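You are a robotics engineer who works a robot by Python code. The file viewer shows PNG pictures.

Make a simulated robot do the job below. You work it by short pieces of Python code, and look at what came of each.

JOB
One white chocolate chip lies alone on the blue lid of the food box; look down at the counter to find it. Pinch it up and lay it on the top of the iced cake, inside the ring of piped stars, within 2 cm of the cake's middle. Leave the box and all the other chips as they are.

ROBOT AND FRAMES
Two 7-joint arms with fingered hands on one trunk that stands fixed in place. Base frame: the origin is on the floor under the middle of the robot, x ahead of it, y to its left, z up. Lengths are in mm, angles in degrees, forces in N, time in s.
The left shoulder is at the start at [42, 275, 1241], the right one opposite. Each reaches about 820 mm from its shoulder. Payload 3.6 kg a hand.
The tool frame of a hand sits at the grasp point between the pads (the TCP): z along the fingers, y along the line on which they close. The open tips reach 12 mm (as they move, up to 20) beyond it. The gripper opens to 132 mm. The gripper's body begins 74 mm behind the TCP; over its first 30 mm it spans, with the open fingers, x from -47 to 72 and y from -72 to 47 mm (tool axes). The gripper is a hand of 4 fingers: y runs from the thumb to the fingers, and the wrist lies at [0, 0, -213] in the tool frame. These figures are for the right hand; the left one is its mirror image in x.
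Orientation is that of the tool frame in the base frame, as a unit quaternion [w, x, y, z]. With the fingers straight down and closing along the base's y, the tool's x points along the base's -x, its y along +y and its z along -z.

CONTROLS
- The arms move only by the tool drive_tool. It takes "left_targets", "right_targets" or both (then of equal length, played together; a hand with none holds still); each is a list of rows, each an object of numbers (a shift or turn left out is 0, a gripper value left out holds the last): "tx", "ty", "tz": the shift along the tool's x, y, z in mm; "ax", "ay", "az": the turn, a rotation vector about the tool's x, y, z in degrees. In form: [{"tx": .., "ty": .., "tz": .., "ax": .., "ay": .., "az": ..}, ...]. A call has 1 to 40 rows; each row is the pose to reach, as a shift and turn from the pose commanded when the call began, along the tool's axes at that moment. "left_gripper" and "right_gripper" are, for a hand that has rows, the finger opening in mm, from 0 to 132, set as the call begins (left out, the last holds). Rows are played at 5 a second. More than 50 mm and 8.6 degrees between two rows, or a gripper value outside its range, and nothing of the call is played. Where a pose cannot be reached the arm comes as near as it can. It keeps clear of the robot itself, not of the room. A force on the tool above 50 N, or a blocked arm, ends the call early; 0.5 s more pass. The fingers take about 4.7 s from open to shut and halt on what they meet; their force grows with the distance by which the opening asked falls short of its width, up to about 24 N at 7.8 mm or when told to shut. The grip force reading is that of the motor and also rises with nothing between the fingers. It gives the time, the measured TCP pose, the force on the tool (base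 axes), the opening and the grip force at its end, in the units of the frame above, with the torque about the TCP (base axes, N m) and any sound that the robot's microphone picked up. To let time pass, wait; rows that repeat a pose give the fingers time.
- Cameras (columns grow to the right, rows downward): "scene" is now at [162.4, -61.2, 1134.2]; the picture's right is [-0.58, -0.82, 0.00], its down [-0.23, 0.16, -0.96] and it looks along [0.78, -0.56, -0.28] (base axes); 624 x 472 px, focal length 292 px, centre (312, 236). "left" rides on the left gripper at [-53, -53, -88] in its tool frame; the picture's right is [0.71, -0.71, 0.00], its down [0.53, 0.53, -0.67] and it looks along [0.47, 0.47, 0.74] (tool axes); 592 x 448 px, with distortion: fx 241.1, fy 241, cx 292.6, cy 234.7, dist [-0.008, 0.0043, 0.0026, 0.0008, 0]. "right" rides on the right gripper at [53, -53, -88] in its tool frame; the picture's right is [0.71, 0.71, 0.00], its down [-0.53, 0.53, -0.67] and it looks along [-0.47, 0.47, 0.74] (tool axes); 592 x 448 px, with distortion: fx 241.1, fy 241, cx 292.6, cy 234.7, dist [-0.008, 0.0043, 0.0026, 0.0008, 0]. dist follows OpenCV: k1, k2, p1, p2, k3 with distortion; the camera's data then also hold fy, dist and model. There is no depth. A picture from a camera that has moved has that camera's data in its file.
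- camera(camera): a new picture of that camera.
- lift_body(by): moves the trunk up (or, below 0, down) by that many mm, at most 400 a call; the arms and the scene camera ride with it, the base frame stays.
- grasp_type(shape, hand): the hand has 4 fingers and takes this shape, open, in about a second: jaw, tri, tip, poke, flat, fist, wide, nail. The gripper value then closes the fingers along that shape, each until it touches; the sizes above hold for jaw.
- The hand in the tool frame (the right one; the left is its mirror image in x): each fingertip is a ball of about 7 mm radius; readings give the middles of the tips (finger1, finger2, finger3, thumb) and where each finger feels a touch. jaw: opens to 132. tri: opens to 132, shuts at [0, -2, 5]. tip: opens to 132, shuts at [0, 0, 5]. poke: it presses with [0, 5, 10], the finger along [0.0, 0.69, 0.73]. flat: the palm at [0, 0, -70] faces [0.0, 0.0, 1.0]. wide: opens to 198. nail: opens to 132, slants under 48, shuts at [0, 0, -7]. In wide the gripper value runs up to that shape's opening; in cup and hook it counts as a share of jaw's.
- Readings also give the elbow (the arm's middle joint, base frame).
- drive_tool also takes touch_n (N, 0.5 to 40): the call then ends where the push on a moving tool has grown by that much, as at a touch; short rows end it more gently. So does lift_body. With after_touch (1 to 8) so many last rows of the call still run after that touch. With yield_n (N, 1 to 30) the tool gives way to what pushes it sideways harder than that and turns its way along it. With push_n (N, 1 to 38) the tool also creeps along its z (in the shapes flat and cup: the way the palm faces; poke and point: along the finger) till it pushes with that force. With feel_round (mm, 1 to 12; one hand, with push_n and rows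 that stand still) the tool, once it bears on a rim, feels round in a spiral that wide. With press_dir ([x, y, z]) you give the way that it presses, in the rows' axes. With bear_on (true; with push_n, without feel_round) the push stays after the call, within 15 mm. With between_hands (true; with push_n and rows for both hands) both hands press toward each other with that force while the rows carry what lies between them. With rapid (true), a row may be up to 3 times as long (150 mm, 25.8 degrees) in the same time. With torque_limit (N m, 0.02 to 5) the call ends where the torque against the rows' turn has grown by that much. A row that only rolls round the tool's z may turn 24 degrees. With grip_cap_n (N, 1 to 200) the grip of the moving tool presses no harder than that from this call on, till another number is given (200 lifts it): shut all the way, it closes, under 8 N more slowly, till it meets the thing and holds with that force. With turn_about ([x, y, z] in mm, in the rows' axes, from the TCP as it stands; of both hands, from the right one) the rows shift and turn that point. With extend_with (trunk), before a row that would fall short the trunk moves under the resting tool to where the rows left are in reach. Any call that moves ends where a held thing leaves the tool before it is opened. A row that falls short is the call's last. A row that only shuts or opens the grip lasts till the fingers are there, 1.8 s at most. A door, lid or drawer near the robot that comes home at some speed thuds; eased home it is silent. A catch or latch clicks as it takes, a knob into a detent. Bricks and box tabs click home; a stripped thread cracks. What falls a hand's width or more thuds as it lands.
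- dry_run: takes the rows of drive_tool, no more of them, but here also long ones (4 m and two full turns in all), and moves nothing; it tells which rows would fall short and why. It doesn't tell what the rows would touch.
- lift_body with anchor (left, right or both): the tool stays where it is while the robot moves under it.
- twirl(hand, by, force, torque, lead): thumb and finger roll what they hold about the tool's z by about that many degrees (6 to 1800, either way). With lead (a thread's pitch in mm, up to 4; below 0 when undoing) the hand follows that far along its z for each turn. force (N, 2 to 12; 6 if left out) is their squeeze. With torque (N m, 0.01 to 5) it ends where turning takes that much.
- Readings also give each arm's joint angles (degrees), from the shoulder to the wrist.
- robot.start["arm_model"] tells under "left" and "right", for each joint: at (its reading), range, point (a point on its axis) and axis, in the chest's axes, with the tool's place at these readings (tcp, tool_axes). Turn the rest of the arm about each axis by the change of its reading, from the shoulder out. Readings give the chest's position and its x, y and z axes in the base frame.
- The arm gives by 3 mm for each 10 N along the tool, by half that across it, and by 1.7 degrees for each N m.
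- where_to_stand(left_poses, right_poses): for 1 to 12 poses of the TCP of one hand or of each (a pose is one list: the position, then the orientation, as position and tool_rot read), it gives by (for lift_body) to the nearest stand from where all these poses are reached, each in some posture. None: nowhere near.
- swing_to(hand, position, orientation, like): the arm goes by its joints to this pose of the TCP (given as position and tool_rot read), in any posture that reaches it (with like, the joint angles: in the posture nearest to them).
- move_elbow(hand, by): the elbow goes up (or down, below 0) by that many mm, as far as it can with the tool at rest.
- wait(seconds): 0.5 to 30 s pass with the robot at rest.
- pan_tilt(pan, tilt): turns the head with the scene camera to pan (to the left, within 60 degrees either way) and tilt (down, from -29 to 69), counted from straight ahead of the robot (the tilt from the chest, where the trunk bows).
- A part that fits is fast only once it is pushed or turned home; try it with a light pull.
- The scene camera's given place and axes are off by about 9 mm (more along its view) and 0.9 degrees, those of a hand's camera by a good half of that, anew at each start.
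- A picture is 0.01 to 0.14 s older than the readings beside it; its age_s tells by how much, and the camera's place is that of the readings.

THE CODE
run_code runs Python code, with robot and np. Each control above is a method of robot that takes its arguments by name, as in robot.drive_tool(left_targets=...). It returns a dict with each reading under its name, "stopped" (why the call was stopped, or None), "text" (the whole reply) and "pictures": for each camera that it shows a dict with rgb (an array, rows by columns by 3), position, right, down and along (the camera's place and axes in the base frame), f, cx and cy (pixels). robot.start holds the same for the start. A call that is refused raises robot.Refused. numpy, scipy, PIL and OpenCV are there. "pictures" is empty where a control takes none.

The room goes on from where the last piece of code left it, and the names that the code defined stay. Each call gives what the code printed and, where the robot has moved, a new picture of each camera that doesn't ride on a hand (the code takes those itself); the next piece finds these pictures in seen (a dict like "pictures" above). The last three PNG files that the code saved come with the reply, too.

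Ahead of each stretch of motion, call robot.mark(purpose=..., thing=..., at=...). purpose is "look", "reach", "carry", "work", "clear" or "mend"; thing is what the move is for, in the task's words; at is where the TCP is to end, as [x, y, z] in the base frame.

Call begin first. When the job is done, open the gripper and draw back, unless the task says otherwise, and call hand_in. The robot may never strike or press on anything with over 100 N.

Request:
begin()

```text
The code runs in /workdir/runs/start0.
time: 0.0
left_position: [419.3, -21.5, 1185.3]
left_tool_rot: [0.0, 0.0, 1.0, 0.0]
left_force: [0.5, -0.3, 0.8]
left_ft_torque: [-0.01, 0.01, -0.02]
left_opening: 132.1
left_gripper_force: 0.2
left_shape: jaw
left_fingertips: [[-73.2, 0.3, 5.8], [0.3, 72.6, 4.3], [73.0, 0.0, 5.0], [-0.7, -72.7, 4.4]]
left_joint angles: [107.6, 23.4, -66.8, 77.5, -73.7, 100.4, -10.6]
left_elbow: [335.5, 249.3, 1340.6]
right_position: [303.1, -439.6, 1171.1]
right_tool_rot: [0.0, 0.0, 1.0, 0.0]
right_force: [-0.5, -0.7, 0.5]
right_ft_torque: [-0.01, -0.01, -0.02]
right_opening: 131.9
right_gripper_force: 0.2
right_shape: jaw
right_fingertips: [[71.5, -1.3, 4.5], [0.1, 72.5, 5.4], [-72.1, 0.4, 4.6], [-0.1, -73.0, 5.1]]
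right_joint angles: [4.0, 109.5, 17.9, 117.5, -62.7, 98.6, 123.3]
right_elbow: [51.2, -572.9, 1331.6]
trunk travel left (down, up): [-492.0, 184.0]
chest position: [4.1, -1.3, 1215.2]
chest axes: [[0.9999, 0.0, -0.0122], [0.0, 1.0, 0.0001], [0.0122, -0.0001, 0.9999]]
head pan, tilt: [-35.3, 16.2]
at 0 s; pictures: scene
```

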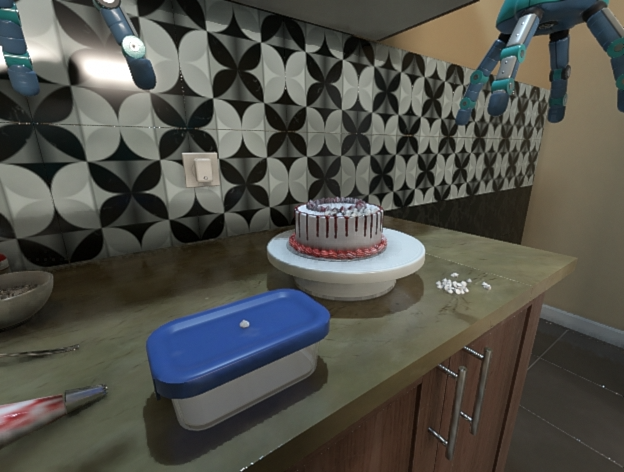

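```python
from PIL import Image
import cv2, json
print({k:(v if k not in('pictures','text') else None) for k,v in robot.start.items()})
P={}
for c in ['scene','left','right']:
    r=robot.camera(camera=c)
    p=r['pictures'][c]; P[c]=p
    print(c,{k:v for k,v in p.items() if k!='rgb'})
    Image.fromarray(p['rgb']).resize((p['rgb'].shape[1]*2,p['rgb'].shape[0]*2),Image.LANCZOS).save(f'{c}0.png')
```

```text
{'stopped': None, 'text': None, 'time': 0.0, 'left_position': [419.3, -21.5, 1185.3], 'left_tool_rot': [0.0, 0.0, 1.0, 0.0], 'left_force': [0.5, -0.3, 0.8], 'left_ft_torque': [-0.01, 0.01, -0.02], 'left_opening': 132.1, 'left_gripper_force': 0.2, 'left_shape': 'jaw', 'left_fingertips': [[-73.2, 0.3, 5.8], [0.3, 72.6, 4.3], [73.0, 0.0, 5.0], [-0.7, -72.7, 4.4]], 'left_joint angles': [107.6, 23.4, -66.8, 77.5, -73.7, 100.4, -10.6], 'left_elbow': [335.5, 249.3, 1340.6], 'right_position': [303.1, -439.6, 1171.1], 'right_tool_rot': [0.0, 0.0, 1.0, 0.0], 'right_force': [-0.5, -0.7, 0.5], 'right_ft_torque': [-0.01, -0.01, -0.02], 'right_opening': 131.9, 'right_gripper_force': 0.2, 'right_shape': 'jaw', 'right_fingertips': [[71.5, -1.3, 4.5], [0.1, 72.5, 5.4], [-72.1, 0.4, 4.6], [-0.1, -73.0, 5.1]], 'right_joint angles': [4.0, 109.5, 17.9, 117.5, -62.7, 98.6, 123.3], 'right_elbow': [51.2, -572.9, 1331.6], 'trunk travel left (down, up)': [-492.0, 184.0], 'chest position': [4.1, -1.3, 1215.2], 'chest axes': [[0.9999, 0.0, -0.0122], [0.0, 1.0, 0.0001], [0.0122, -0.0001, 0.9999]], 'head pan, tilt': [-35.3, 16.2], 'pictures': None, 'arm_model': {'left': {'at': [107.64, 23.36, -66.82, 77.55, -73.73, 100.39, -10.64], 'range': [[-66.0, 170.0], [-23.0, 147.0], [-147.0, 147.0], [2.0, 144.0], [-164.0, 164.0], [-115.0, 115.0], [-172.0, 172.0]], 'point': [[19.1, 214.7, 1.5], [38.2, 274.9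, 26.5], [126.9, 276.2, 56.5], [333.0, 250.3, 129.9], [376.7, 167.8, 155.1], [411.9, -21.4, 191.0], [412.6, -21.5, 136.0]], 'axis': [[0.0002, -0.9554, -0.2955], [-0.3037, -0.2816, 0.9102], [-0.9472, -0.0138, -0.3203], [0.3196, -0.1189, -0.9401], [-0.1797, 0.9665, -0.1833], [0.9826, 0.1851, 0.0127], [-0.013, 0.0007, 0.9999]], 'slides': [False, False, False, False, False, False, False], 'tcp': [414.7, -21.6, -21.8], 'tool_axes': [[-0.9999, -0.0004, -0.013], [-0.0004, 1.0, -0.0007], [0.013, -0.0007, -0.9999]]}, 'right': {'at': [4.02, 109.47, 17.89, 117.5, -62.7, 98.59, 123.33], 'range': [[-66.0, 170.0], [-23.0, 147.0], [-147.0, 147.0], [2.0, 144.0], [-164.0, 164.0], [-115.0, 115.0], [-172.0, 172.0]], 'point': [[19.1, -214.5, 1.5], [20.5, -282.5, 1.6], [20.2, -370.8, 32.8], [46.6, -573.1, 115.8], [135.0, -545.8, 143.9], [296.4, -439.3, 175.2], [297.0, -439.3, 120.2]], 'axis': [[-0.0002, -0.9553, 0.2956], [-0.9975, -0.0207, -0.0677], [-0.003, -0.9428, 0.3333], [-0.3737, 0.3102, 0.8741], [0.8241, 0.5435, 0.1595], [-0.5496, 0.8354, -0.0067], [0.0122, 0.0, -0.9999]], 'slides': [False, False, False, False, False, False, False], 'tcp': [299.0, -439.3, -37.7], 'tool_axes': [[-0.9999, -0.0002, -0.0122], [-0.0002, 1.0, 0.0], [0.0122, 0.0, -0.9999]]}}}
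scene {'position': array([ 162.4,  -61.2, 1134.2]), 'right': array([-5.78e-01, -8.16e-01,  4.00e-04]), 'down': array([-0.2282,  0.1612, -0.9602]), 'along': array([ 0.7835, -0.5551, -0.2794]), 'f': 291.5, 'cx': 312.0, 'cy': 236.0, 'age_s': 0.053}
left {'position': array([ 471.5,  -76.6, 1274.2]), 'right': array([-0.7076, -0.7066,  0.001 ]), 'down': array([-0.5254,  0.5272,  0.6679]), 'along': array([-0.4725,  0.4721, -0.7442]), 'f': 241.1, 'cx': 292.6, 'cy': 234.7, 'fy': 241.0, 'dist': array([-0.008 ,  0.0043,  0.0026,  0.0008,  0.    ]), 'model': 'radial', 'age_s': 0.041}
right {'position': array([ 250.9, -492.4, 1258.8]), 'right': array([-7.068e-01,  7.075e-01, -4.000e-04]), 'down': array([0.5259, 0.5257, 0.6686]), 'along': array([ 0.4733,  0.4723, -0.7436]), 'f': 241.1, 'cx': 292.6, 'cy': 234.7, 'fy': 241.0, 'dist': array([-0.008 ,  0.0043,  0.0026,  0.0008,  0.    ]), 'model': 'radial', 'age_s': 0.043}
at 0 s; pictures: scene0.png, left0.png, right0.png
```

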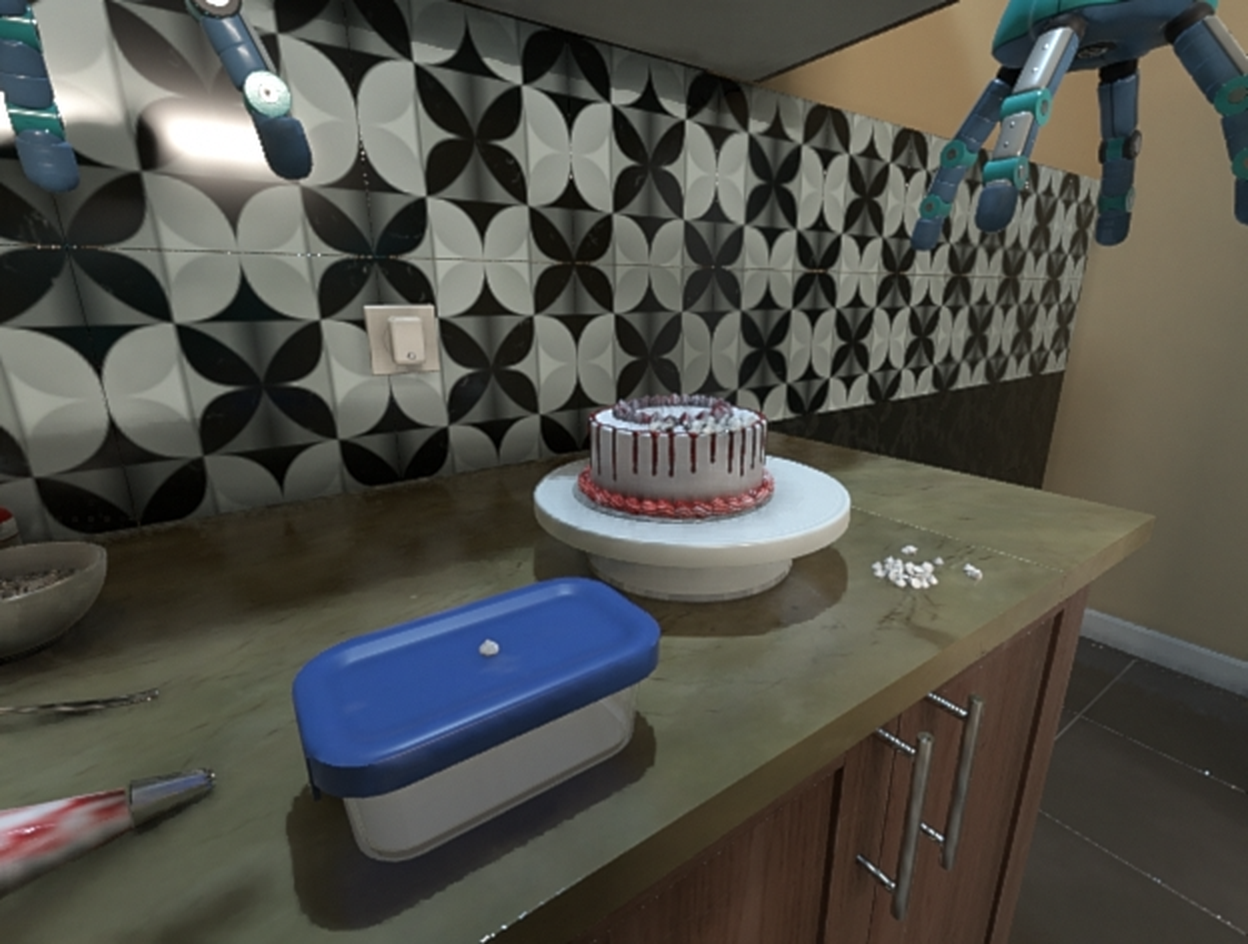

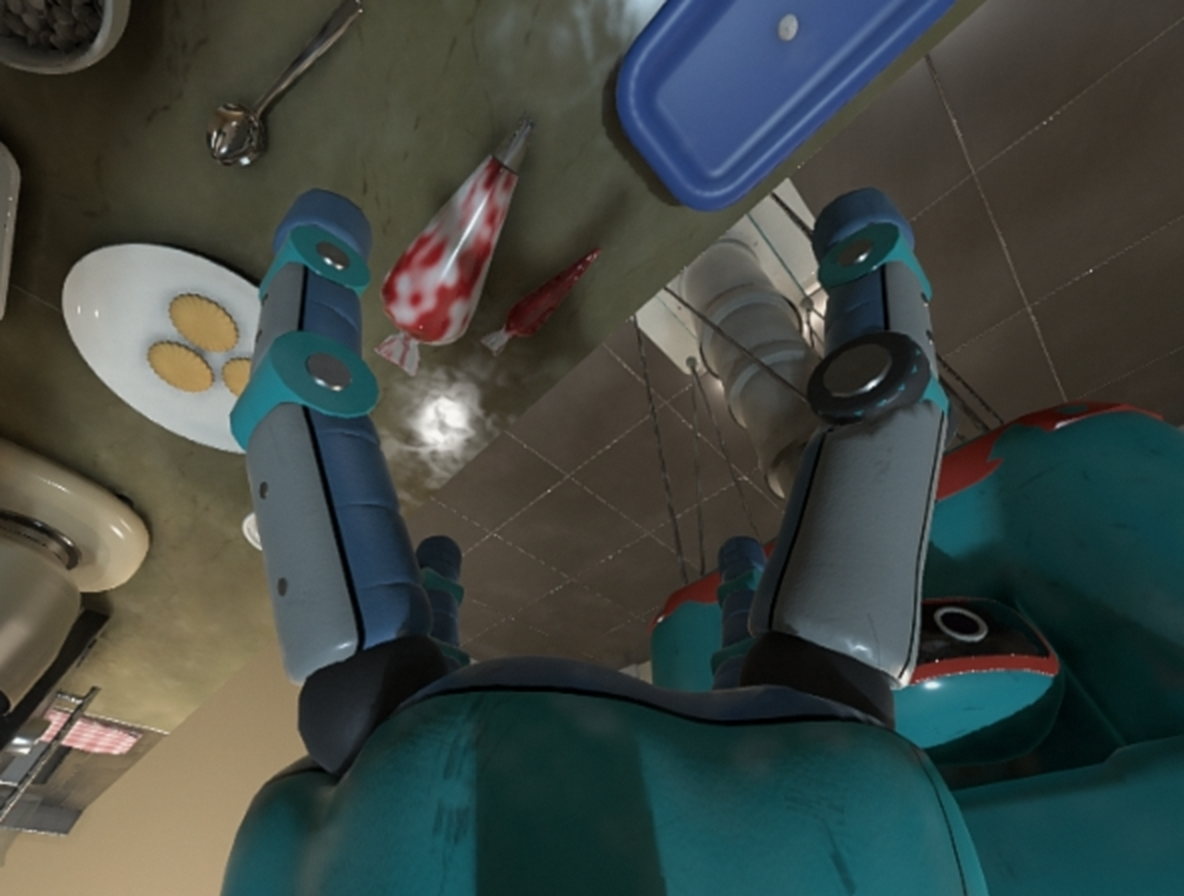

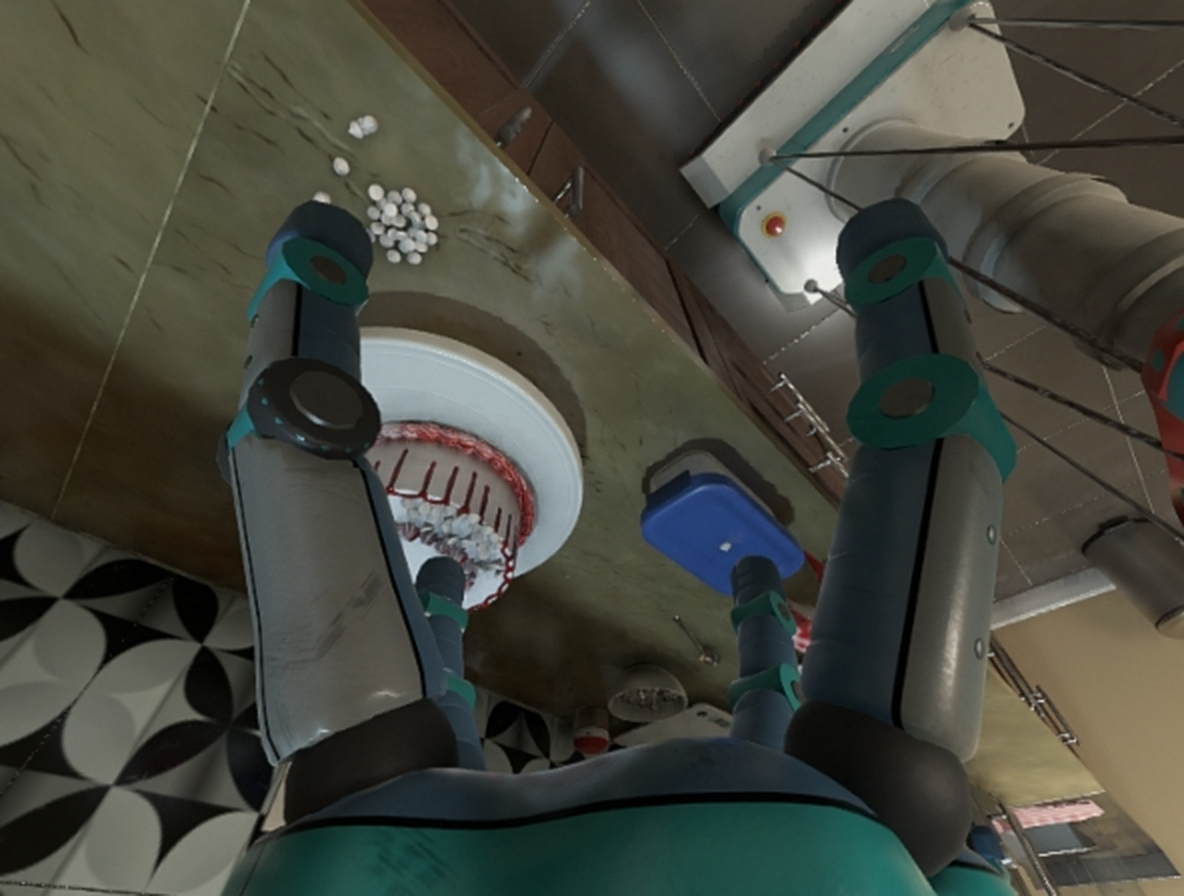

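```python
def ray(p,u,v):
    fx=p['f']; fy=p.get('fy',fx)
    if 'dist' in p:
        K=np.array([[fx,0,p['cx']],[0,fy,p['cy']],[0,0,1.]])
        x,y=cv2.undistortPoints(np.array([[[u,v]]],float),K,np.array(p['dist'],float))[0,0]
    else:
        x,y=(u-p['cx'])/fx,(v-p['cy'])/fy
    d=np.array(p['along'])+x*np.array(p['right'])+y*np.array(p['down'])
    return np.array(p['position'],float),d/np.linalg.norm(d)
def proj(p,X):
    d=np.array(X,float)-p['position']
    x,y,z=d@p['right'],d@p['down'],d@p['along']
    x/=z;y/=z
    if 'dist' in p:
        k1,k2,p1,p2,k3=p['dist']; r2=x*x+y*y
        s=1+k1*r2+k2*r2*r2+k3*r2**3
        x,y=x*s+2*p1*x*y+p2*(r2+2*x*x),y*s+p1*(r2+2*y*y)+2*p2*x*y
    return np.array([p['cx']+p['f']*x,p['cy']+p.get('fy',p['f'])*y])
def tri(rs):
    A=np.zeros((3,3));b=np.zeros(3)
    for o,d in rs:
        M=np.eye(3)-np.outer(d,d);A+=M;b+=M@o
    X=np.linalg.solve(A,b)
    return X,[np.linalg.norm(np.cross(X-o,d)) for o,d in rs]
def onz(p,u,v,z):
    o,d=ray(p,u,v); return o+d*(z-o[2])/d[2]
def crop(p,u,v,h,name,s=10,w=None):
    w=w or h
    im=Image.fromarray(p['rgb']).crop((u-w,v-h,u+w,v+h)).resize((2*w*s,2*h*s),Image.BICUBIC); 
    if name: im.save(name)
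    return im
ims=[crop(P['scene'],244,324,20,None),crop(P['left'],394,20,20,None),crop(P['right'],363,273,20,None)]
W=Image.new('RGB',(1200,400))
for i,im in enumerate(ims): W.paste(im,(400*i,0))
W.save('a.png')
crop(P['scene'],342,240,60,'b.png',s=7,w=90)
crop(P['right'],235,250,70,'c.png',s=7,w=70)
rs=[ray(P['scene'],244.5,324),ray(P['left'],394,13.5),ray(P['right'],363,273.5)]
print(tri(rs)); print(tri(rs[:2]),tri(rs[1:]),tri(rs[::2]))
```

```text
(array([ 407.85422184, -149.46954076,  971.16973699]), [np.float64(3.4351428804639847), np.float64(2.597284084246229), np.float64(1.8583306494513316)])
(array([ 407.28975753, -150.01248625,  969.48692274]), [np.float64(2.775655698335704), np.float64(2.7756556983357052)]) (array([ 409.05065277, -147.15347988,  971.31653443]), [np.float64(0.8088065747860084), np.float64(0.8088065747860106)]) (array([ 406.94688913, -151.53930869,  972.49064659]), [np.float64(2.116167495499898), np.float64(2.1161674955000054)])
at 0 s; pictures: a.png, b.png, c.png
```

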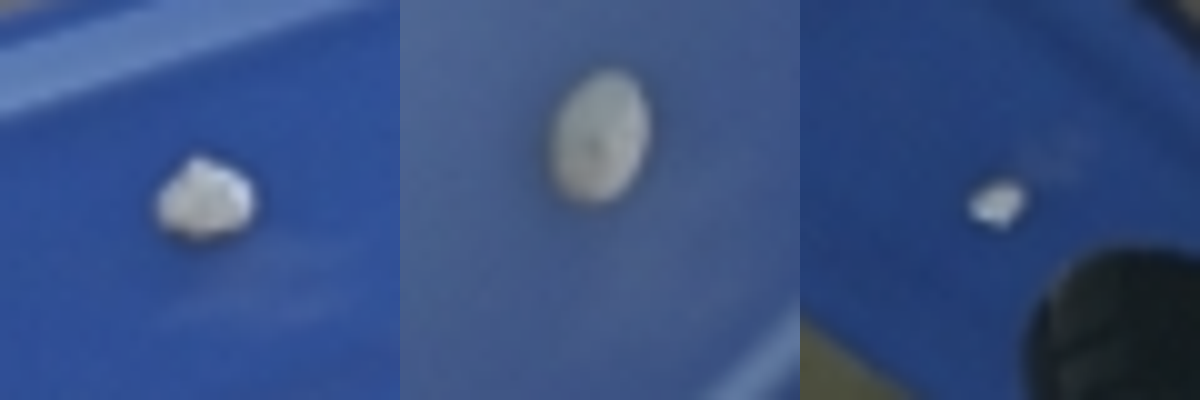

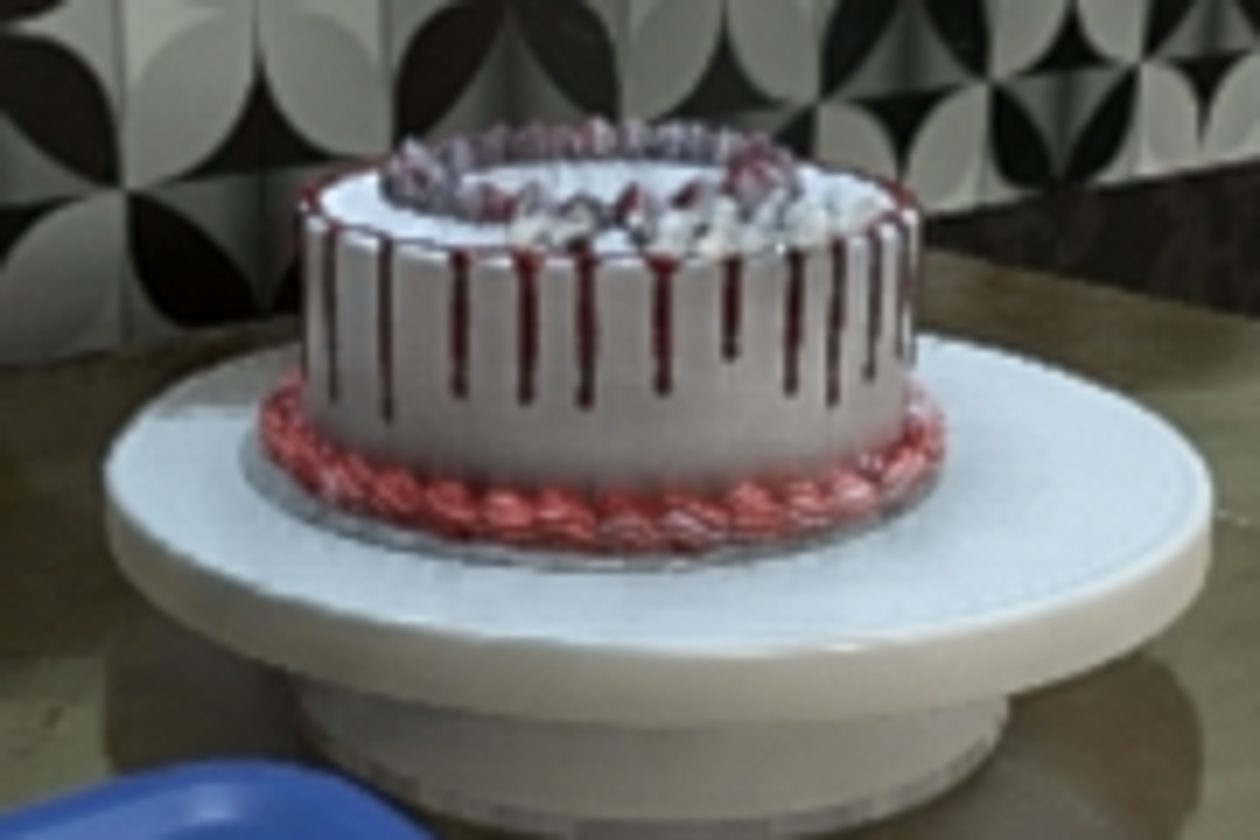

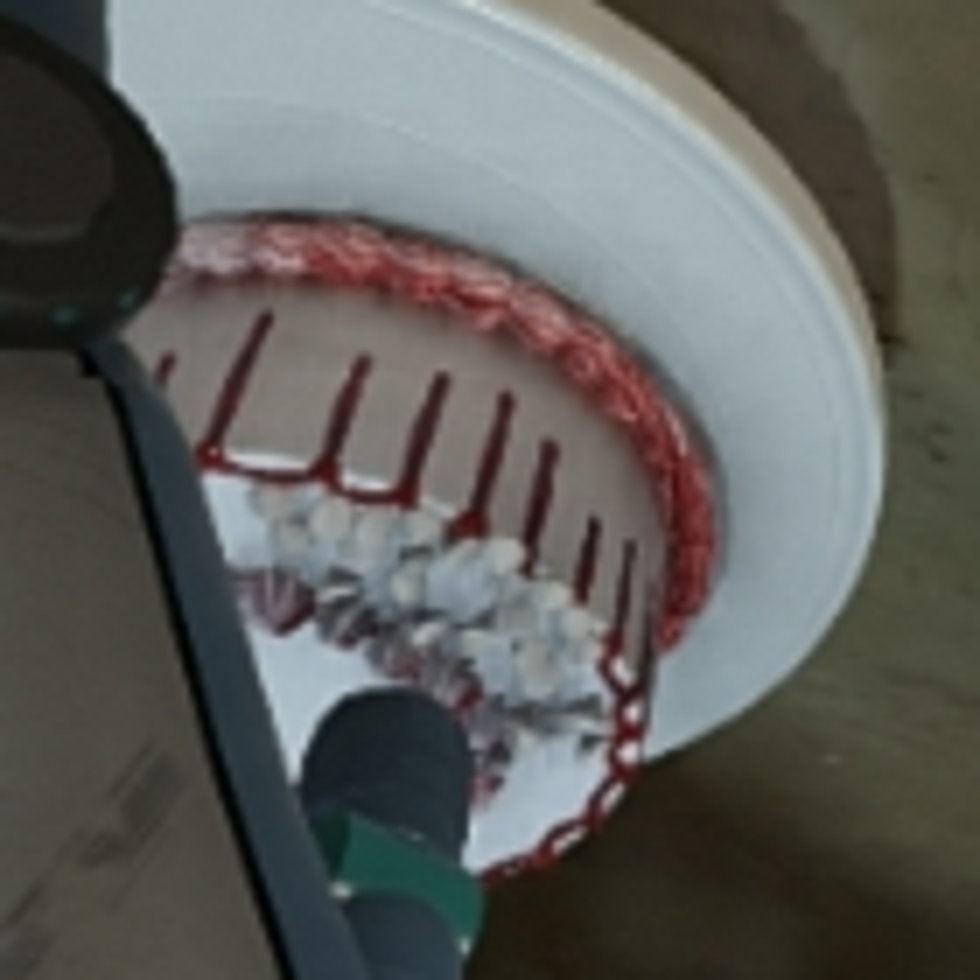

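```python
from scipy.optimize import least_squares
from scipy.spatial.transform import Rotation as Rot
sp=[(252+u/7-.5,180+v/7-.5) for u,v in [(308,205),(330,228),(385,243),(460,255),(527,259),(585,260),(660,260),(732,256),(795,250),(838,243),(880,230),(912,210),(890,185),(335,178)]]
rp=[(165+u/7-.5,180+v/7-.5) for u,v in [(212,460),(325,475),(402,497),(470,525),(615,650),(630,715),(622,770),(590,820),(545,857),(490,880)]]
def circres(q,obs):
    t=np.linspace(0,2*np.pi,720)
    out=[]
    for p,pts in obs:
        C=np.array([proj(p,[q[0]+q[3]*np.cos(a),q[1]+q[3]*np.sin(a),q[2]]) for a in t])
        for pt in pts:
            d=np.linalg.norm(C-pt,axis=1);i=d.argmin()
            tg=C[(i+1)%719]-C[i-1 if i else -2];tg/=np.linalg.norm(tg)
            e=np.array(pt)-C[i]
            out.append(e[0]*tg[1]-e[1]*tg[0])
    return np.array(out)
s=least_squares(circres,[550,-400,1020,80],args=([(P['scene'],sp),(P['right'],rp)],),diff_step=1e-4)
print(s.x,np.round(s.fun,1))
cake=s.x
for u,v in [(385,185),(800,185),(460,185),(725,185)]:
    print(onz(P['scene'],252+u/7,180+v/7,cake[2]+5))
# pile
print(tri([ray(P['scene'],453,286),ray(P['right'],201,112)]))
print(robot.where_to_stand(right_poses=[[408,-149,972,0,0,1,0],[cake[0],cake[1],cake[2]+5,0,0,1,0]])['text'])
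print(robot.where_to_stand(left_poses=[[408,-149,972,0,0,1,0],[cake[0],cake[1],cake[2]+5,0,0,1,0]])['text'])
# upper cabinet
for u,v in [(378,41),(478,1),(232,1)]:
    print(ray(P['scene'],u,v))
for u,v in [(50,270),(270,231),(576,259),(250,468),(385,216)]:
    print(onz(P['scene'],u,v,900))
```

```text
[ 555.83580106 -377.28726056 1025.60108024   76.42723287] [ -1.5   2.4   5.7   8.4   9.2   9.2   8.4   6.4   3.4   0.   -5.4 -10.8
 -11.1  -4.5   4.3   4.2   4.    3.5   1.6   1.   -0.5  -1.8  -2.9  -3.3]
[ 627.2119725  -378.52037995 1030.60108024]
[ 560.47447088 -473.17338553 1030.60108024]
[ 615.15539548 -395.62007988 1030.60108024]
[ 572.53988366 -456.06115394 1030.60108024]
(array([ 395.47648277, -514.89007609,  916.83956726]), [np.float64(4.305129001566659), np.float64(4.3051290015667325)])
by: 0.0
by: None
(array([ 162.4,  -61.2, 1134.2]), array([ 0.65776663, -0.69240161,  0.29651824]))
(array([ 162.4,  -61.2, 1134.2]), array([ 0.45428656, -0.81826514,  0.35222988]))
(array([ 162.4,  -61.2, 1134.2]), array([ 0.85731459, -0.35105023,  0.37653078]))
[925.45354524  56.64404742 900.        ]
[ 937.78429564 -453.29755208  900.        ]
[ 322.15703951 -907.0402762   900.        ]
[ 325.04554121 -118.02733043  900.        ]
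[ 880.52708742 -906.73236326  900.        ]
at 0 s; pictures: scene
```

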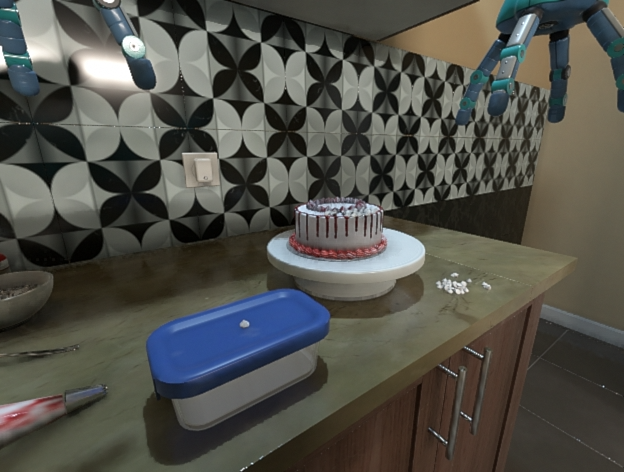

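```python
def circres2(q,obs):
    out=[]
    for p,pts in obs:
        for u,v in pts:
            f=lambda u,v: np.linalg.norm(onz(p,u,v,q[2])[:2]-q[:2])-q[3]
            r=f(u,v); g=np.hypot(f(u+.1,v)-r,f(u,v+.1)-r)/.1
            out.append(r/g)
    return np.array(out)
for x0 in ([520,-380,1040,75],[540,-380,1030,75],[500,-350,1040,70]):
    s=least_squares(circres2,x0,args=([(P['scene'],sp),(P['right'],rp)],))
    print(s.x,np.round(s.fun,1))
cake=s.x
for u,v in [(385,185),(800,185),(460,185),(725,185)]:
    print(onz(P['scene'],252+u/7,180+v/7,cake[2]+5))
for u,v in [(50,270),(270,231),(576,259),(250,468),(385,216)]:
    print(onz(P['scene'],u,v,910))
o,d=ray(P['scene'],378,41); print(o+d*(890-o[0])/d[0])
```

```text
[ 542.7629882  -382.4964015  1041.29678026   73.05056559] [-0.9  0.6  0.6  0.7  0.5  0.3  0.2  0.2  0.3  0.4  0.4  1.8  0.9 -1.
 -1.2 -1.  -0.8 -0.4  0.4 -0.4 -0.3  0.   0.6  0.7]
[ 542.76298169 -382.49639847 1041.29678062   73.05056124] [-0.9  0.6  0.6  0.7  0.5  0.3  0.2  0.2  0.3  0.4  0.4  1.8  0.9 -1.
 -1.2 -1.  -0.8 -0.4  0.4 -0.4 -0.3  0.   0.6  0.7]
[ 542.7629803  -382.49639799 1041.29678081   73.05056043] [-0.9  0.6  0.6  0.7  0.5  0.3  0.2  0.2  0.3  0.4  0.4  1.8  0.9 -1.
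 -1.2 -1.  -0.8 -0.4  0.4 -0.4 -0.3  0.   0.6  0.7]
[ 556.79087582 -330.44492047 1046.29678081]
[ 500.16440476 -410.75757155 1046.29678081]
[ 546.56092425 -344.95393923 1046.29678081]
[ 510.40185344 -396.23791973 1046.29678081]
[892.87226662  51.61227768 910.        ]
[ 904.67651189 -436.55555583  910.        ]
[ 315.33564585 -870.92412436  910.        ]
[ 318.10081272 -115.60088592  910.        ]
[ 849.86410333 -870.62935885  910.        ]
[ 890.         -827.11208635 1462.19880839]
at 0 s; pictures: none, as the robot has not moved
```

```python
def Rq(q): return Rot.from_quat([q[1],q[2],q[3],q[0]])
R0=Rq([0,0,1,0])
def rows_from(p0,Ra,pts,Rs=None):
    out=[]
    for i,p in enumerate(pts):
        t=Ra.inv().apply(np.array(p,float)-p0)
        a=np.zeros(3) if Rs is None else (Ra.inv()*Rs[i]).as_rotvec(degrees=True)
        out.append(dict(zip(['tx','ty','tz','ax','ay','az'],[float(x) for x in (*t,*a)])))
    return out
pr=np.array(robot.start['right_position'])
for yaw in (0,20,40):
    Ry=Rot.from_euler('z',yaw,degrees=True)*R0
    pts=[[360,-280,1100],[408,-149,1030],[408,-149,1000],[408,-149,962],[408,-149,1020],[440,-220,1080],[540,-380,1090],[540,-380,1038]]
    r=robot.dry_run(right_targets=rows_from(pr,R0,pts,[Ry]*len(pts)))
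    print(yaw,r['text'])
```

```text
0 right hand would fall short: row 2, 3, 4, 5, 6, 7, 8 (row 2: joint 1, 2 at its end (1 is at the shoulder); short by 109.0 mm and 0.0 degrees; another posture of the arm reaches the last pose; with extend_with the robot looks for a place from which the rows are in reach)
right fingertips at the last pose, as now bent (base frame): [[467.0, -380.0, 1035.0], [539.0, -308.0, 1035.0], [611.0, -380.0, 1035.0], [539.0, -453.0, 1035.0]]
20 right hand would fall short: row 2, 3, 4, 5, 6, 7, 8 (row 2: joint 1, 2 at its end (1 is at the shoulder); short by 109.0 mm and 0.0 degrees; another posture of the arm reaches the last pose; with extend_with the robot looks for a place from which the rows are in reach)
right fingertips at the last pose, as now bent (base frame): [[471.0, -404.0, 1035.0], [514.0, -312.0, 1035.0], [606.0, -355.0, 1035.0], [564.0, -448.0, 1035.0]]
40 right hand would fall short: row 2, 3, 4, 5, 6, 7, 8 (row 2: joint 1, 2 at its end (1 is at the shoulder); short by 109.0 mm and 0.0 degrees; another posture of the arm reaches the last pose; with extend_with the robot looks for a place from which the rows are in reach)
right fingertips at the last pose, as now bent (base frame): [[484.0, -426.0, 1035.0], [492.0, -325.0, 1035.0], [594.0, -333.0, 1035.0], [586.0, -436.0, 1035.0]]
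at 0 s; pictures: scene
```

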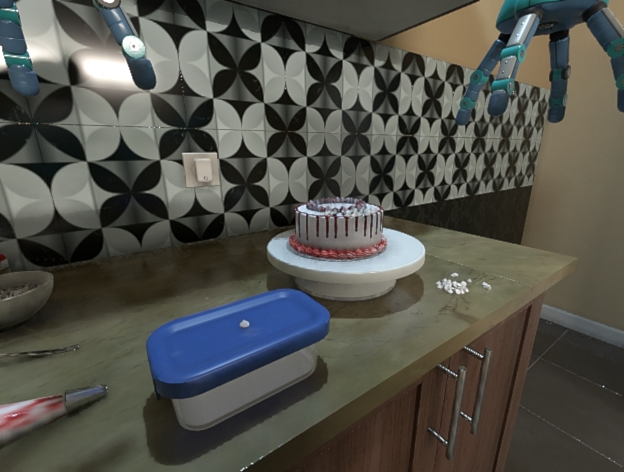

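```python
AM=robot.start['arm_model']
chest=np.array(robot.start['chest position']); CA=np.array(robot.start['chest axes']).T
def fk(side,q):
    m=AM[side]; T=np.eye(4); pts=[]
    for i in range(7):
        ax=np.array(m['axis'][i]);ax/=np.linalg.norm(ax);pt=np.array(m['point'][i])
        pts.append(T[:3,:3]@pt+T[:3,3])
        R=Rot.from_rotvec(ax*np.radians(q[i]-m['at'][i])).as_matrix()
        S=np.eye(4);S[:3,:3]=R;S[:3,3]=pt-R@pt;T=T@S
    p=T[:3,:3]@np.array(m['tcp'])+T[:3,3]; R=T[:3,:3]@np.array(m['tool_axes']).T
    return chest+CA@p, CA@R, [chest+CA@x for x in pts]
def ik(side,p,R,q0,w=0.02):
    rg=np.array(AM[side]['range'])
    def f(q):
        a,b,_=fk(side,q)
        return np.r_[a-p,5*(Rot.from_matrix(b)*R.inv()).as_rotvec(degrees=True),w*(q-q0)]
    s=least_squares(f,np.clip(q0,rg[:,0]+1,rg[:,1]-1),bounds=(rg[:,0],rg[:,1]))
    return s.x,np.linalg.norm(s.fun[:6])
q0=np.array(AM['right']['at'])
print(fk('right',q0)[0])
q=q0
for t in np.linspace(0,1,8):
    p=pr+(np.array([408,-149,1030])-pr)*t
    q,e=ik('right',p,R0,q); print(np.round(p),np.round(q),round(e,1),np.round(fk('right',q)[2][3]))
for p in ([408,-149,965],[408,-149,1030],[470,-260,1090],[540,-380,1090],[540,-380,1040]):
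    q,e=ik('right',np.array(p),R0,q); print(np.round(p),np.round(q),round(e,1),np.round(fk('right',q)[2][3]))
pl=np.array(robot.start['left_position'])
pts=[pr+(np.array([408,-149,1030])-pr)*t for t in np.linspace(.1,1,10)]+[[408,-149,1000],[408,-149,962]]
print(robot.dry_run(right_targets=rows_from(pr,R0,pts))['text'])
lp=[pl+np.array([0,150,0])*min(1,t) for t in np.linspace(.15,1.8,12)]
print(robot.dry_run(right_targets=rows_from(pr,R0,pts),left_targets=rows_from(pl,R0,lp))['text'])
```

```text
[ 302.61016 -440.59623 1173.81204]
[ 303. -440. 1171.] [  4. 110.  18. 118. -63.  98. 123.] 0.0 [  52. -574. 1331.]
[ 318. -398. 1151.] [-10. 124.  22. 120. -56.  81. 124.] 0.0 [  66. -538. 1394.]
[ 333. -357. 1131.] [-20. 134.  27. 121. -52.  70. 126.] 0.0 [  97. -502. 1427.]
[ 348. -315. 1111.] [-28. 144.  32. 120. -49.  61. 130.] 0.0 [ 132. -465. 1445.]
[ 363. -274. 1090.] [-43. 147.  48. 117. -55.  62. 139.] 0.0 [ 173. -455. 1425.]
[ 378. -232. 1070.] [-66. 147.  74. 115. -67.  70. 150.] 9.4 [ 212. -468. 1370.]
[ 393. -191. 1050.] [-66. 147.  73. 117. -69.  63. 153.] 48.0 [ 212. -468. 1370.]
[ 408. -149. 1030.] [-66. 147.  72. 119. -71.  58. 155.] 87.6 [ 212. -468. 1369.]
[ 408 -149  965] [-66. 147.  62. 123. -76.  48. 156.] 111.4 [ 213. -471. 1365.]
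[ 408 -149 1030] [-66. 147.  72. 119. -71.  58. 155.] 87.6 [ 212. -468. 1369.]
[ 470 -260 1090] [-66. 147.  71.  99. -64.  71. 134.] 39.2 [ 212. -468. 1369.]
[ 540 -380 1090] [-66. 147.  60.  79. -57.  71. 111.] 45.2 [ 213. -471. 1364.]
[ 540 -380 1040] [-66. 147.  54.  84. -57.  61. 111.] 55.9 [ 213. -473. 1362.]
right hand would fall short: row 7, 8, 9, 10, 11, 12 (row 7: joint 1, 2 at its end (1 is at the shoulder); short by 7.0 mm and 0.0 degrees; another posture of the arm reaches the last pose; with extend_with the robot looks for a place from which the rows are in reach)
right fingertips at the last pose, as now bent (base frame): [[335.0, -149.0, 959.0], [407.0, -77.0, 959.0], [479.0, -149.0, 959.0], [407.0, -222.0, 959.0]]
right hand would fall short: row 7, 8, 9, 10, 11, 12 (row 7: joint 1, 2 at its end (1 is at the shoulder); short by 7.0 mm and 0.0 degrees; another posture of the arm reaches the last pose; with extend_with the robot looks for a place from which the rows are in reach)
left fingertips at the last pose, as now bent (base frame): [[491.0, 128.0, 1182.0], [418.0, 201.0, 1182.0], [345.0, 128.0, 1182.0], [418.0, 55.0, 1182.0]]
right fingertips at the last pose, as now bent (base frame): [[335.0, -149.0, 959.0], [407.0, -77.0, 959.0], [479.0, -149.0, 959.0], [407.0, -222.0, 959.0]]
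at 0 s; pictures: scene
```

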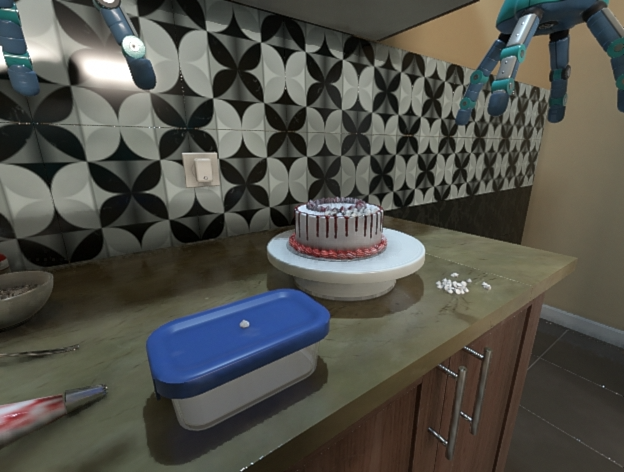

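```python
for yaw in (0,25):
  Ry=Rot.from_euler('z',yaw,degrees=True)*R0
  for seed in ([90,50,-60,100,-70,90,150],[60,60,-40,100,-70,90,150],[110,70,-80,100,-50,70,150]):
    q,e=ik('right',np.array([408,-149,1030]),Ry,np.array(seed,float)); print(yaw,np.round(q),round(e,1),np.round(fk('right',q)[2][3]))
    qq=q
    for p in ([408,-149,965],[470,-260,1090],[540,-380,1090],[540,-380,1040]):
        qq,e=ik('right',np.array(p),Ry,qq); print('    ',np.round(p),np.round(qq),round(e,1),np.round(fk('right',qq)[2][3]))
    print('   path',[ (np.round(fk('right',q0+(q-q0)*t)[0]).tolist(), round(np.degrees(np.arccos(-fk('right',q0+(q-q0)*t)[1][2,2])))) for t in (.2,.4,.6,.8,.9)])
print([np.round(x) for x in fk('left',np.array(AM['left']['at']))[2]])
```

```text
0 [ 83.  50. -72. 111. -87.  88. 168.] 0.0 [ 320. -425. 1250.]
     [ 408 -149  965] [ 77.  48. -77. 110. -95.  83. 168.] 0.0 [ 321. -423. 1214.]
     [ 470 -260 1090] [ 84.  63. -68.  99. -81.  94. 145.] 0.0 [ 281. -478. 1278.]
     [ 540 -380 1090] [ 82.  65. -69.  75. -84.  95. 118.] 0.0 [ 273. -488. 1274.]
     [ 540 -380 1040] [ 78.  64. -70.  76. -86.  90. 118.] 0.0 [ 273. -491. 1252.]
   path [([331.0, -429.0, 1130.0], 9), ([367.0, -378.0, 1090.0], 15), ([396.0, -300.0, 1062.0], 16), ([408.0, -215.0, 1044.0], 11), ([409.0, -179.0, 1037.0], 6)]
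0 [ 72.  45. -58. 111. -94. 100. 168.] 0.0 [ 320. -420. 1193.]
     [ 408 -149  965] [  66.   44.  -63.  110. -102.   95.  166.] 0.0 [ 313. -422. 1159.]
     [ 470 -260 1090] [ 74.  58. -52.  99. -89. 104. 146.] 0.0 [ 288. -474. 1232.]
     [ 540 -380 1090] [ 74.  62. -54.  75. -93. 103. 118.] 0.0 [ 278. -486. 1241.]
     [ 540 -380 1040] [ 69.  61. -55.  76. -95.  97. 118.] 0.0 [ 274. -490. 1218.]
   path [([327.0, -437.0, 1130.0], 8), ([361.0, -394.0, 1086.0], 13), ([391.0, -320.0, 1056.0], 14), ([408.0, -233.0, 1039.0], 10), ([410.0, -189.0, 1034.0], 6)]
0 [104.  52. -98. 111. -76.  69. 165.] 0.0 [ 311. -404. 1340.]
     [ 408 -149  965] [  98.   48. -102.  110.  -84.   63.  168.] 0.0 [ 326. -396. 1304.]
     [ 470 -260 1090] [104.  65. -96. 100. -70.  79. 141.] 0.0 [ 269. -464. 1349.]
     [ 540 -380 1090] [ 98.  66. -96.  75. -70.  83. 115.] 0.0 [ 268. -476. 1327.]
     [ 540 -380 1040] [ 94.  65. -98.  77. -71.  77. 116.] 0.0 [ 273. -479. 1307.]
   path [([339.0, -413.0, 1129.0], 12), ([378.0, -342.0, 1093.0], 21), ([400.0, -251.0, 1069.0], 22), ([403.0, -176.0, 1048.0], 15), ([403.0, -155.0, 1038.0], 8)]
25 [ 83.  50. -72. 111. -87.  89. 143.] 0.0 [ 320. -425. 1248.]
     [ 408 -149  965] [ 77.  47. -76. 110. -95.  84. 143.] 0.0 [ 321. -423. 1213.]
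     [ 470 -260 1090] [ 84.  63. -67.  99. -82.  94. 120.] 0.0 [ 281. -478. 1277.]
     [ 540 -380 1090] [ 82.  65. -69.  75. -84.  95.  93.] 0.0 [ 273. -488. 1273.]
     [ 540 -380 1040] [ 77.  64. -70.  76. -86.  90.  93.] 0.0 [ 273. -491. 1252.]
   path [([331.0, -429.0, 1130.0], 9), ([367.0, -379.0, 1090.0], 15), ([396.0, -300.0, 1062.0], 16), ([408.0, -216.0, 1044.0], 11), ([409.0, -179.0, 1037.0], 6)]
25 [ 73.  45. -58. 111. -94. 100. 143.] 0.0 [ 320. -421. 1195.]
     [ 408 -149  965] [  67.   44.  -63.  110. -102.   95.  141.] 0.0 [ 313. -422. 1161.]
     [ 470 -260 1090] [ 74.  58. -52.  99. -88. 104. 121.] 0.0 [ 288. -474. 1234.]
     [ 540 -380 1090] [ 75.  62. -54.  75. -92. 102.  93.] 0.0 [ 278. -486. 1242.]
     [ 540 -380 1040] [ 70.  61. -55.  76. -94.  97.  93.] 0.0 [ 274. -490. 1219.]
   path [([327.0, -436.0, 1130.0], 8), ([361.0, -393.0, 1087.0], 13), ([392.0, -320.0, 1056.0], 14), ([408.0, -232.0, 1039.0], 10), ([410.0, -189.0, 1034.0], 6)]
25 [102.  52. -96. 111. -77.  70. 141.] 0.0 [ 312. -407. 1334.]
     [ 408 -149  965] [  96.   48. -100.  110.  -85.   65.  143.] 0.0 [ 326. -399. 1298.]
     [ 470 -260 1090] [102.  65. -94. 100. -71.  80. 116.] 0.0 [ 270. -466. 1344.]
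     [ 540 -380 1090] [ 97.  67. -94.  75. -71.  84.  90.] 0.0 [ 268. -478. 1323.]
     [ 540 -380 1040] [ 92.  66. -96.  77. -72.  78.  91.] 0.0 [ 273. -480. 1303.]
   path [([338.0, -414.0, 1129.0], 12), ([377.0, -345.0, 1093.0], 20), ([400.0, -255.0, 1069.0], 21), ([403.0, -180.0, 1048.0], 14), ([404.0, -157.0, 1038.0], 8)]
[array([  23.,  213., 1216.]), array([  43.,  274., 1241.]), array([ 132.,  275., 1270.]), array([ 339.,  249., 1341.]), array([ 383.,  166., 1366.]), array([ 418.,  -23., 1401.]), array([ 418.,  -23., 1346.])]
at 0 s; pictures: none, as the robot has not moved
```

```python
def ease(n): 
    t=np.arange(1,n+1)/n; return (1-np.cos(np.pi*t))/2
def show(r,side='right'):
    print('stopped:',r['stopped'],'t',r['time'])
    for k in r:
        if k.startswith(side) or k in('sound','chest position'): print('  ',k,r[k])
RY=Rot.from_euler('z',15,degrees=True)*R0
x,y,z,w=RY.as_quat(); QY=[float(w),float(x),float(y),float(z)]
hov=np.array([408,-149,1070.])
ql,e=ik('right',hov,RY,np.array([86,52,-70,110,-84,90,153.])); print(np.round(ql),e)
for t in np.linspace(0,1,11):
    p,R,_=fk('right',q0+(ql-q0)*t)
    tips=np.array([p+R@np.array(v) for v in ([79,0,12],[0,79,12],[-79,0,12],[0,-79,12])])
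    print(np.round(p),round(tips[:,2].min()),round(np.linalg.norm(tips[:,:2]-[540,-380],axis=1).min()))
lt=pl+np.array([0,110,0])
lrows=rows_from(pl,R0,[pl+(lt-pl)*s for s in ease(6)])
d=robot.dry_run(left_targets=lrows)['text']; print(d)
assert 'fall short' not in d
robot.mark(purpose='clear',thing='idle left hand, out of the way over the food box',at=lt.tolist())
r=robot.drive_tool(left_targets=lrows); show(r,'left')
robot.mark(purpose='reach',thing='white chocolate chip on the blue lid',at=hov.tolist())
r=robot.swing_to(hand='right',position=hov.tolist(),orientation=QY,like=[float(v) for v in ql]); show(r)
```

```text
[ 87.  51. -70. 111. -82.  91. 153.] 0.00023348161077454673
[ 303. -441. 1174.] 1162 170
[ 315. -439. 1156.] 1138 159
[ 330. -427. 1138.] 1113 140
[ 348. -405. 1121.] 1091 117
[ 366. -376. 1106.] 1074 95
[ 382. -339. 1095.] 1061 89
[ 395. -298. 1087.] 1053 109
[ 404. -256. 1081.] 1050 142
[ 408. -215. 1077.] 1050 152
[ 409. -179. 1073.] 1053 171
[ 408. -149. 1070.] 1058 191
every row is in reach
left fingertips at the last pose, as now bent (base frame): [[491.0, 88.0, 1182.0], [418.0, 161.0, 1182.0], [345.0, 88.0, 1182.0], [418.0, 15.0, 1182.0]]
stopped: None t 2.2
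   left_position [418.5, 88.1, 1187.7]
   left_tool_rot [0.0, 0.0, 1.0, 0.0]
   left_force [-0.5, 0.4, 0.2]
   left_ft_torque [-0.01, -0.04, 0.02]
   left_opening 132.1
   left_gripper_force 0.0
   left_shape jaw
   left_fingertips [[-73.2, 0.3, 5.8], [0.3, 72.6, 4.3], [73.0, 0.0, 5.0], [-0.7, -72.7, 4.4]]
   left_joint angles [101.3, 41.8, -64.3, 94.8, -72.1, 101.9, -12.4]
   left_elbow [330.7, 358.4, 1334.6]
   left joints allow a turn about the tool's z of [160.0, -230.0]
   chest position [4.1, -1.3, 1215.2]
stopped: None t 6.2
   right_position [408.3, -149.9, 1069.1]
   right_tool_rot [0.001, -0.129, 0.992, 0.001]
   right_force [-1.0, 0.4, -0.3]
   right_ft_torque [0.01, -0.01, 0.02]
   right_opening 131.9
   right_gripper_force 0.1
   right_shape jaw
   right_fingertips [[71.5, -1.3, 4.5], [0.1, 72.5, 5.4], [-72.1, 0.4, 4.6], [-0.1, -73.0, 5.1]]
   right_joint angles [86.6, 51.4, -68.9, 110.9, -82.5, 91.8, 152.6]
   right_elbow [315.6, -426.5, 1275.2]
   chest position [4.3, -1.2, 1215.3]
at 6 s; pictures: scene
```

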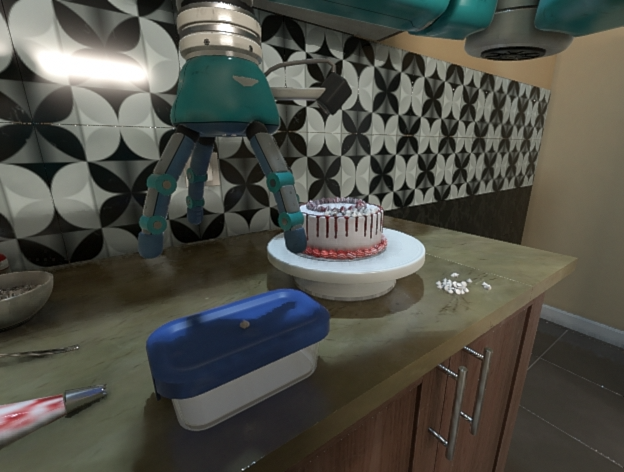

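```python
def snap(c,name=None):
    r=robot.camera(camera=c); p=r['pictures'][c]
    if name: Image.fromarray(p['rgb']).resize((p['rgb'].shape[1]*2,p['rgb'].shape[0]*2),Image.LANCZOS).save(name)
    return p
H1j=snap('right','h1j.png'); S1j=snap('scene'); r1j=r
r=robot.grasp_type(shape='nail',hand='right'); show(r); r1=r
H1=snap('right','h1.png'); S1=snap('scene','s1.png')
print(proj(H1,[408,-149,971]),{k:v for k,v in H1.items() if k!='rgb'})
```

```text
stopped: None t 7.1
   right_position [408.5, -149.9, 1069.1]
   right_tool_rot [0.001, -0.129, 0.992, 0.001]
   right_force [0.0, -0.6, 0.1]
   right_ft_torque [0.04, -0.02, -0.01]
   right_opening 132.0
   right_gripper_force 0.0
   right_shape nail
   right_fingertips [[94.1, -0.2, -7.2], [0.1, 72.5, 5.4], [-94.6, 0.5, -7.0], [-0.1, -73.0, 5.1]]
   right_joint angles [86.7, 51.4, -68.9, 110.8, -82.5, 91.8, 152.6]
   right_elbow [315.6, -426.5, 1275.2]
   chest position [4.4, -1.2, 1215.3]
[293.16073717 147.05665451] {'position': array([ 371. , -214.6, 1157.5]), 'right': array([-0.8659,  0.5002,  0.0019]), 'down': array([0.3726, 0.6424, 0.6697]), 'along': array([ 0.3337,  0.5806, -0.7426]), 'f': 241.1, 'cx': 292.6, 'cy': 234.7, 'fy': 241.0, 'dist': array([-0.008 ,  0.0043,  0.0026,  0.0008,  0.    ]), 'model': 'radial', 'age_s': 0.047}
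at 7 s; pictures: scene, h1j.png, h1.png, s1.png
```

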